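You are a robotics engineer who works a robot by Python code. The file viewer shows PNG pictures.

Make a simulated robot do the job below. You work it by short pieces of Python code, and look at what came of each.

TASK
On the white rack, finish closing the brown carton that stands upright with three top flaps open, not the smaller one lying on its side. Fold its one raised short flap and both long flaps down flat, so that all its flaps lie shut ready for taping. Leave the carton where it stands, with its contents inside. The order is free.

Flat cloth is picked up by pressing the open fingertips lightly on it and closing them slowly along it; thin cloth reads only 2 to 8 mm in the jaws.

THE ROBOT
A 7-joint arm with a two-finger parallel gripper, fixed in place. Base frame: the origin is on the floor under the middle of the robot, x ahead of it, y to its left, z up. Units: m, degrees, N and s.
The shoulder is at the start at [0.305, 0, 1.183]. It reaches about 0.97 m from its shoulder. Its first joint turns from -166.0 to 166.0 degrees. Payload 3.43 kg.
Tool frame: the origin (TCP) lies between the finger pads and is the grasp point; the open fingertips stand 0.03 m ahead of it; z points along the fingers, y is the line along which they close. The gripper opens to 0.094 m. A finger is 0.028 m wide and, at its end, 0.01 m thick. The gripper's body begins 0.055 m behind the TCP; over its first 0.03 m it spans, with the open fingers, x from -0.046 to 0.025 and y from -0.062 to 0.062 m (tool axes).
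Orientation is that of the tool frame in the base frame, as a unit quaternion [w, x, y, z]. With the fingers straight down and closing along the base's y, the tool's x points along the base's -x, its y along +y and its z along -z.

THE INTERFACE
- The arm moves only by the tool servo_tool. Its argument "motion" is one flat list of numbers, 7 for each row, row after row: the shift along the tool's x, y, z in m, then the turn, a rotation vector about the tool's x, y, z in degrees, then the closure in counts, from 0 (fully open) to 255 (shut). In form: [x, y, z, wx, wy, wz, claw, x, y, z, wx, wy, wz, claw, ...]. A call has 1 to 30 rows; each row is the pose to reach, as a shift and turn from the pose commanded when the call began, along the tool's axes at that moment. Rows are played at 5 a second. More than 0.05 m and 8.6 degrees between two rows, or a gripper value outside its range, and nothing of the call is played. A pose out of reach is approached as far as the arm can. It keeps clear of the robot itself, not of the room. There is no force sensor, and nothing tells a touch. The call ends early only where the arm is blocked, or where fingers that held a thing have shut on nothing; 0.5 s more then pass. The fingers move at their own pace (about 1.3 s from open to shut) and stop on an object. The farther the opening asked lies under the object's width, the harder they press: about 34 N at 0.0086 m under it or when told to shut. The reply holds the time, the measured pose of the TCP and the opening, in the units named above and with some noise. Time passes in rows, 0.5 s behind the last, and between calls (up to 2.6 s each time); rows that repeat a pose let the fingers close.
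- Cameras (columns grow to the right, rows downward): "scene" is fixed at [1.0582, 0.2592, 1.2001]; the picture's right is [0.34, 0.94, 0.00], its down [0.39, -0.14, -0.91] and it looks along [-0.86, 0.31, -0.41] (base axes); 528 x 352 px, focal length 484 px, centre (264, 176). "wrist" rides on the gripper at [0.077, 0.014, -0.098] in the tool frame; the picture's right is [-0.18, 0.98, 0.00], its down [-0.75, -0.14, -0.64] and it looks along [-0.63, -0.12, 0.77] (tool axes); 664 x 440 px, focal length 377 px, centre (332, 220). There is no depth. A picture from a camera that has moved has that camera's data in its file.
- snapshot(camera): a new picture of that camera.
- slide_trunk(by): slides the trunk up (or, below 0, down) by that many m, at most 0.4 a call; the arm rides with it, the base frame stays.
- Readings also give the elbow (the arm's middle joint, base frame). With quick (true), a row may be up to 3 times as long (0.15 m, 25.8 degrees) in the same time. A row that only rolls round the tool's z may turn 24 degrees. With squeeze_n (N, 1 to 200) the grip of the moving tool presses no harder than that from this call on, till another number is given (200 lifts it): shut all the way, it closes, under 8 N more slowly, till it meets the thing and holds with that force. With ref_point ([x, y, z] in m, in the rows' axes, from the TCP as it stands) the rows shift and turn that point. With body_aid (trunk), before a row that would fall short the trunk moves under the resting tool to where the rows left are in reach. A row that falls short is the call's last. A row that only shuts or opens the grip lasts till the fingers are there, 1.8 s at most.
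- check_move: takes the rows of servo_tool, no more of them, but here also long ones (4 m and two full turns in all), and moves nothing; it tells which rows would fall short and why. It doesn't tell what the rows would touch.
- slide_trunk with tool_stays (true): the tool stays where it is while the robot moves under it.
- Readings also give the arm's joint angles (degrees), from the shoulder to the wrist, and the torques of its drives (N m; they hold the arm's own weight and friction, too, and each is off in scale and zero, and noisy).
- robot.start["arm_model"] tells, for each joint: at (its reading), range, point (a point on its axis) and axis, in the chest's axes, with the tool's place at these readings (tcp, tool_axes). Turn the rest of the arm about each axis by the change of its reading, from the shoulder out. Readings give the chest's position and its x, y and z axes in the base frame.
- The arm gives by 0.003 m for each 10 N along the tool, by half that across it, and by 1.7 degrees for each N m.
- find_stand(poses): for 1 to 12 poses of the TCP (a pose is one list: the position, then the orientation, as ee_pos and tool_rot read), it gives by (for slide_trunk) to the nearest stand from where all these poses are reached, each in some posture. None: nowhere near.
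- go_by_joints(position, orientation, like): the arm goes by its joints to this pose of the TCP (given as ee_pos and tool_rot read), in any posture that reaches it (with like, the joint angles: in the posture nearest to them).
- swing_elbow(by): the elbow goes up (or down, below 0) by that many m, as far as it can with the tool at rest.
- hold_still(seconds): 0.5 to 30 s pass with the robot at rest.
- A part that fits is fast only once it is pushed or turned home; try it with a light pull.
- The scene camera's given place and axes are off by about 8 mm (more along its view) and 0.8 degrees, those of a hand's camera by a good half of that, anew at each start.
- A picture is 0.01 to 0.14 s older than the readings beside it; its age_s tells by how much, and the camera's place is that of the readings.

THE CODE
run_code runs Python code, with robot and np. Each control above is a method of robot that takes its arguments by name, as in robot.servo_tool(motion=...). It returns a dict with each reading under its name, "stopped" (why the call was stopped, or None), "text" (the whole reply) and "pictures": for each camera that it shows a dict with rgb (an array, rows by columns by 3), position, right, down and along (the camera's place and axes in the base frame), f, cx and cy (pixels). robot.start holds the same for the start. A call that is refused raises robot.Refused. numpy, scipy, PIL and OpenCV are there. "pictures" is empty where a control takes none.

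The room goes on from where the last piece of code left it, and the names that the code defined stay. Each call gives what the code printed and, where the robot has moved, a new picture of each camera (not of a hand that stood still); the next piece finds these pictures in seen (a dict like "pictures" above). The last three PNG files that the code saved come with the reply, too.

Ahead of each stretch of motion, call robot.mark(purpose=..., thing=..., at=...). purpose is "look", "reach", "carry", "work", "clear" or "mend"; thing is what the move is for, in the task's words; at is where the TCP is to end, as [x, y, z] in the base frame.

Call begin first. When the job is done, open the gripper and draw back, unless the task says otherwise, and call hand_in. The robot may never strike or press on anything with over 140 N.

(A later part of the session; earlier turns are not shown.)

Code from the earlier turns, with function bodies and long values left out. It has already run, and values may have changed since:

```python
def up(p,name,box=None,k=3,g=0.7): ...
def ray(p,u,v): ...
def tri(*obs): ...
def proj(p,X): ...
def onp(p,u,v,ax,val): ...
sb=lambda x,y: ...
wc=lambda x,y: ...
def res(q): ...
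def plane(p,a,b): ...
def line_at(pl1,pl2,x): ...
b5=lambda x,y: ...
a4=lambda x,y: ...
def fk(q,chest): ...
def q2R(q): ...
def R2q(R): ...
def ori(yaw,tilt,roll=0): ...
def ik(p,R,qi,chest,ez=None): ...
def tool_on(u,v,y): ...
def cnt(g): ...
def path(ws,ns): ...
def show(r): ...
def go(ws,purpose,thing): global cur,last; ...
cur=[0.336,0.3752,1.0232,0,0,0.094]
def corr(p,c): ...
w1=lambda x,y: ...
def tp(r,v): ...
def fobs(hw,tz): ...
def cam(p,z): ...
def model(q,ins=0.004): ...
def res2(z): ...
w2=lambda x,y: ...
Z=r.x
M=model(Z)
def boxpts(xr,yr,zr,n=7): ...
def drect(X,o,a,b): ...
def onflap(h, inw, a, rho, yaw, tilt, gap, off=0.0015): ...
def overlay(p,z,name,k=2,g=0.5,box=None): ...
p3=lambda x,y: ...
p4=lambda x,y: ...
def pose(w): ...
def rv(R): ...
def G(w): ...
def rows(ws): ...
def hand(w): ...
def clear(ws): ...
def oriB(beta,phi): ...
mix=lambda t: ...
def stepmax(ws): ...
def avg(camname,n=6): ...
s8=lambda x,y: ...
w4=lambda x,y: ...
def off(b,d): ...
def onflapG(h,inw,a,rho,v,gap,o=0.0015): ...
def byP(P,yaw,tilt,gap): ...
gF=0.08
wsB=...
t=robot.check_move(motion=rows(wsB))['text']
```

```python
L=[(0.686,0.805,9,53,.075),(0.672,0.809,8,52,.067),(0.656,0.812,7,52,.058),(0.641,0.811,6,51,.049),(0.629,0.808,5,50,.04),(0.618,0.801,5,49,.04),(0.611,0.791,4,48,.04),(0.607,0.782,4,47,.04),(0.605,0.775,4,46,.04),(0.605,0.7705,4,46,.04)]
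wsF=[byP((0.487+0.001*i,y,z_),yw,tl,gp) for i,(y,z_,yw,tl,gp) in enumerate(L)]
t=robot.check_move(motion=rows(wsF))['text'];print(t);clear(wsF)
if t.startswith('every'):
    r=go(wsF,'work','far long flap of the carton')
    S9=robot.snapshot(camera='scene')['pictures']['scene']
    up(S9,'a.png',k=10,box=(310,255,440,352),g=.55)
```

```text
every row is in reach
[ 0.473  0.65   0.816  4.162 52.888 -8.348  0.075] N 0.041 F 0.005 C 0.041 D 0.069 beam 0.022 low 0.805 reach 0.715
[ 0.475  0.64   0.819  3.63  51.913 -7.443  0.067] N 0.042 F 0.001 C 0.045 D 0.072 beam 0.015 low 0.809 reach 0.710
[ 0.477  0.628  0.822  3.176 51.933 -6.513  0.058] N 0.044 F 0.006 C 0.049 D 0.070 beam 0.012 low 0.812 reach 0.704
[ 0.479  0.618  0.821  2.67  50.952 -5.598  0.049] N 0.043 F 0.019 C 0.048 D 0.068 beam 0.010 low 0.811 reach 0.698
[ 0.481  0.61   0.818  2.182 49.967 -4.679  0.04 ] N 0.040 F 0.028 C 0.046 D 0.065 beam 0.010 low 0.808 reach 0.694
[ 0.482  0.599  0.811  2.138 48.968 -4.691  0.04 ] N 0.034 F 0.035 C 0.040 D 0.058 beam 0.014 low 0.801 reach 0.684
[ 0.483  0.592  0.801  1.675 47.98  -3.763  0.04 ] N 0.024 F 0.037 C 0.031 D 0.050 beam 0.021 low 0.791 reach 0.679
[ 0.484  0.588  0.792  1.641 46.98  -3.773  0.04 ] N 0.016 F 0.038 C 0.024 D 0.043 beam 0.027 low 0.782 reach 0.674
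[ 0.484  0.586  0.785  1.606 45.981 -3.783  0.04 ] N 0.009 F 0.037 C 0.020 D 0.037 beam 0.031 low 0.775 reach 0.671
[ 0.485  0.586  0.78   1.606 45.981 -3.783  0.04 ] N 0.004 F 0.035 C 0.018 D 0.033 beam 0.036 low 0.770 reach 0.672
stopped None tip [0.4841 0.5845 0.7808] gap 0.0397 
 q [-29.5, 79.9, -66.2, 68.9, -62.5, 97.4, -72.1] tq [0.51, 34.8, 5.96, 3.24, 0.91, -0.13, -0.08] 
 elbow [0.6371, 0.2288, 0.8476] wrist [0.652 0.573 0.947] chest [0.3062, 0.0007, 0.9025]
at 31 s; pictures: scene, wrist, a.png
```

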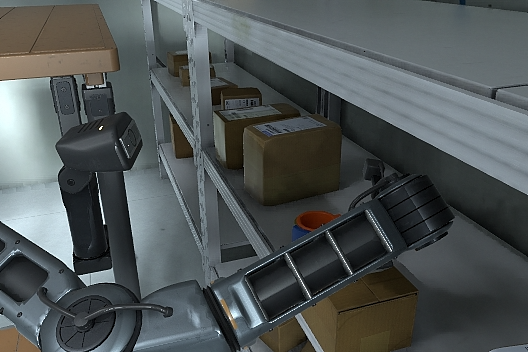

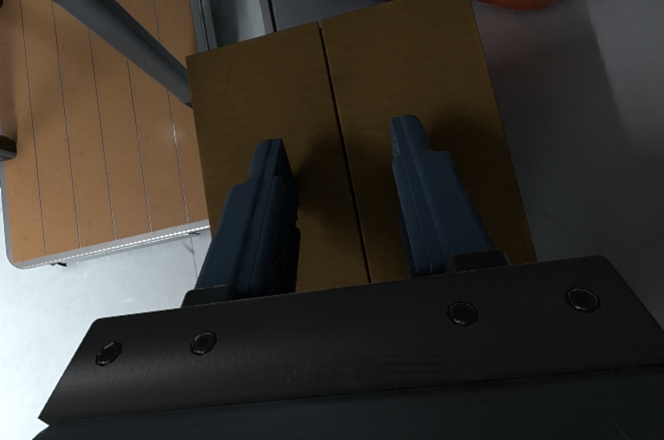

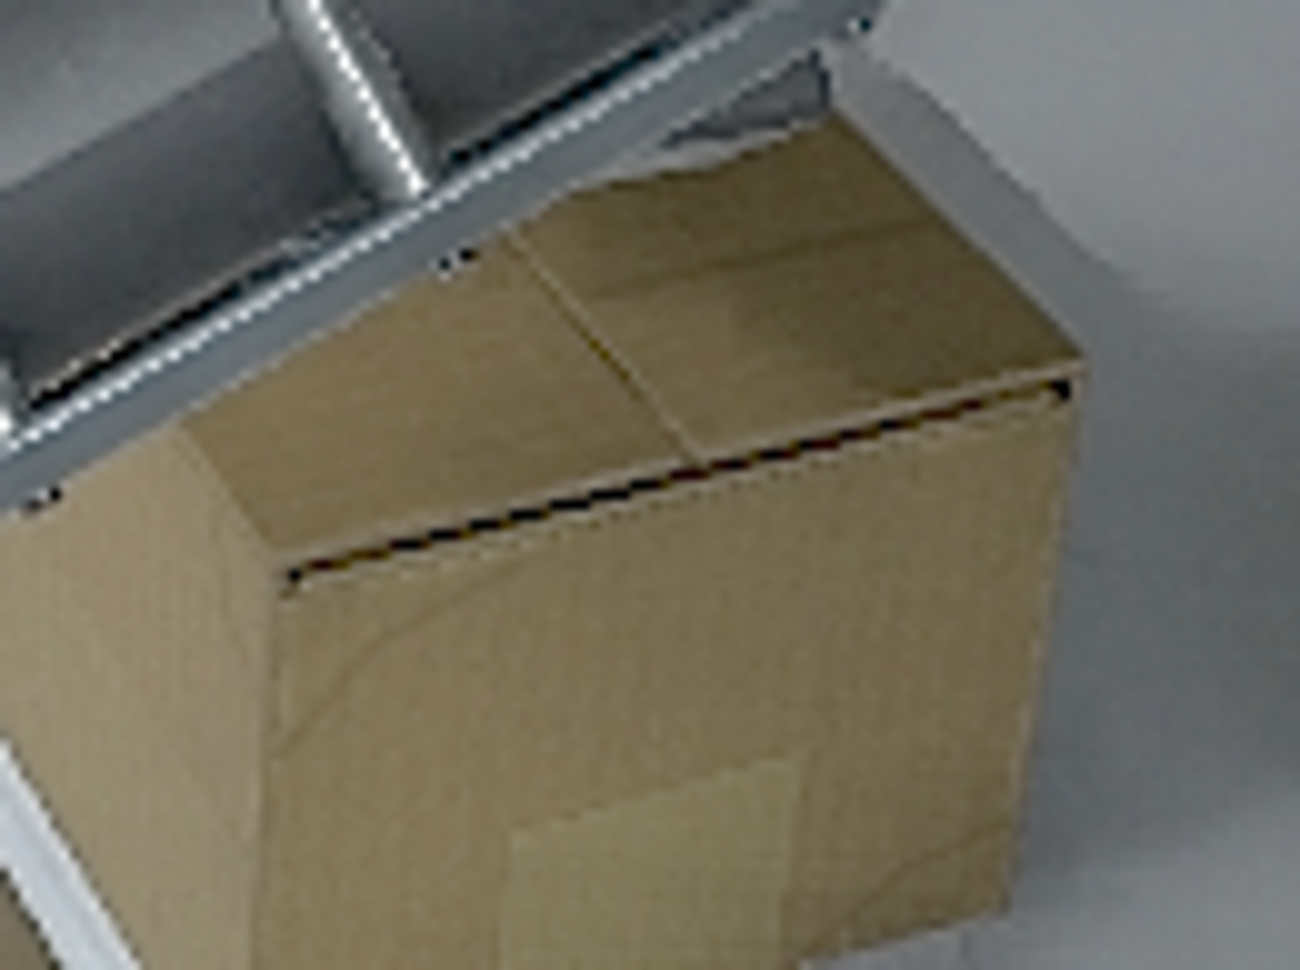

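```python
ws=path([cur,G([0.487,0.575,0.808,5,49,0.045]),G([0.487,0.50,0.835,8,49,0.094]),G([0.485,0.40,0.85,10,49,0.094])],[2,3,3])
clear(ws);print(stepmax(ws))
r=go(ws,'clear','carton')
S10=robot.snapshot(camera='scene')['pictures']['scene']
z=Z.copy();z[8:12]=0
overlay(S10,z,'a.png',k=7,box=(260,195,450,352),g=.6)
```

```text
[ 0.486  0.582  0.795  1.841 47.999 -4.153  0.041] N 0.019 F 0.044 C 0.028 D 0.043 beam 0.027 low 0.785 reach 0.672
[ 0.487  0.575  0.808  2.138 48.968 -4.691  0.045] N 0.032 F 0.054 C 0.039 D 0.052 beam 0.017 low 0.798 reach 0.666
[ 0.487  0.558  0.819  2.538 48.959 -5.52   0.06 ] N 0.041 F 0.068 C 0.048 D 0.061 beam 0.006 low 0.808 reach 0.651
[ 0.487  0.53   0.828  3.008 48.938 -6.576  0.082] N 0.050 F 0.087 C 0.060 D 0.068 beam 0.006 low 0.818 reach 0.626
[ 0.487  0.5    0.835  3.421 48.918 -7.506  0.094] N 0.059 F 0.112 C 0.067 D 0.074 beam 0.022 low 0.825 reach 0.600
[ 0.487  0.47   0.841  3.747 48.903 -8.222  0.094] N 0.068 F 0.143 C 0.073 D 0.080 beam 0.048 low 0.831 reach 0.575
[ 0.486  0.436  0.846  4.035 48.887 -8.854  0.094] N 0.080 F 0.175 C 0.086 D 0.091 beam 0.080 low 0.836 reach 0.548
[ 0.485  0.4    0.85   4.276 48.872 -9.382  0.094] N 0.104 F 0.210 C 0.108 D 0.112 beam 0.116 low 0.840 reach 0.521
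(np.float64(0.036673146991454804), np.float64(2.0642827137954574))
stopped None tip [0.4828 0.3983 0.8537] gap 0.0939 
 q [-4.4, 75.0, -59.5, 106.6, -54.1, 95.2, -50.2] tq [-0.2, 28.12, 5.61, 2.39, 0.89, -0.4, 0.0] 
 elbow [0.6964, 0.0621, 0.8172] wrist [0.656 0.366 1.009] chest [0.3062, 0.0005, 0.9024]
at 33 s; pictures: scene, wrist, a.png
```

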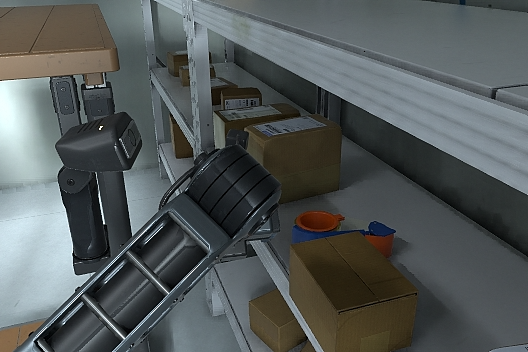

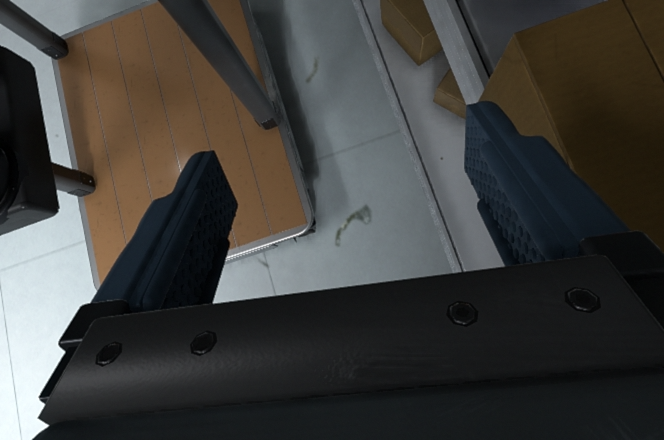

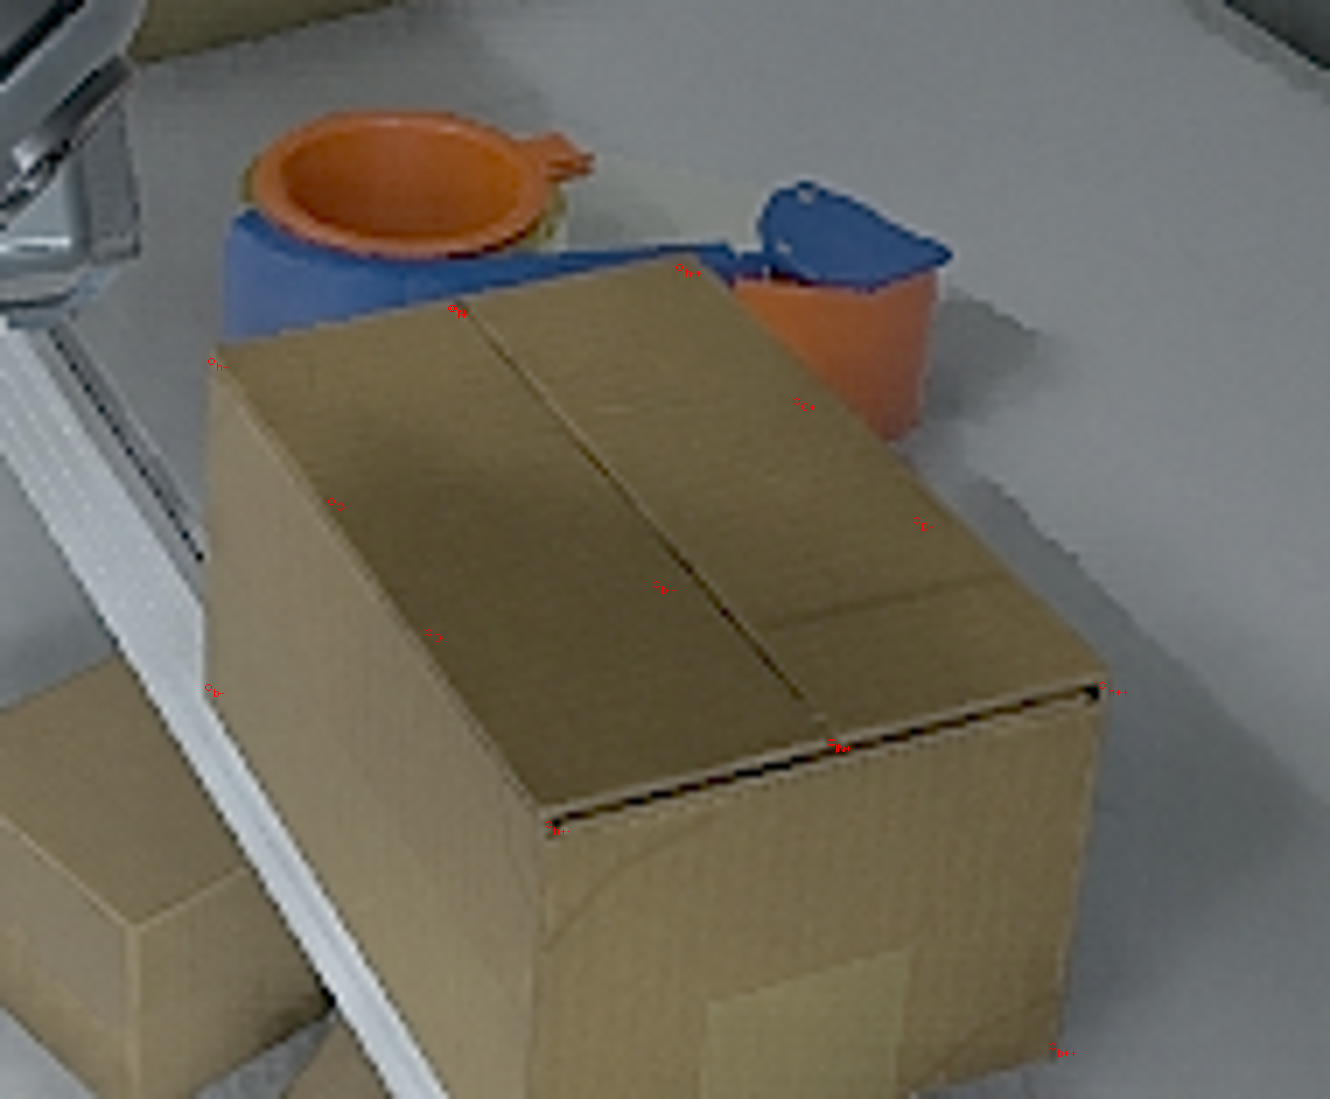

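Request:
hand_in()

```text
Handed in.
```

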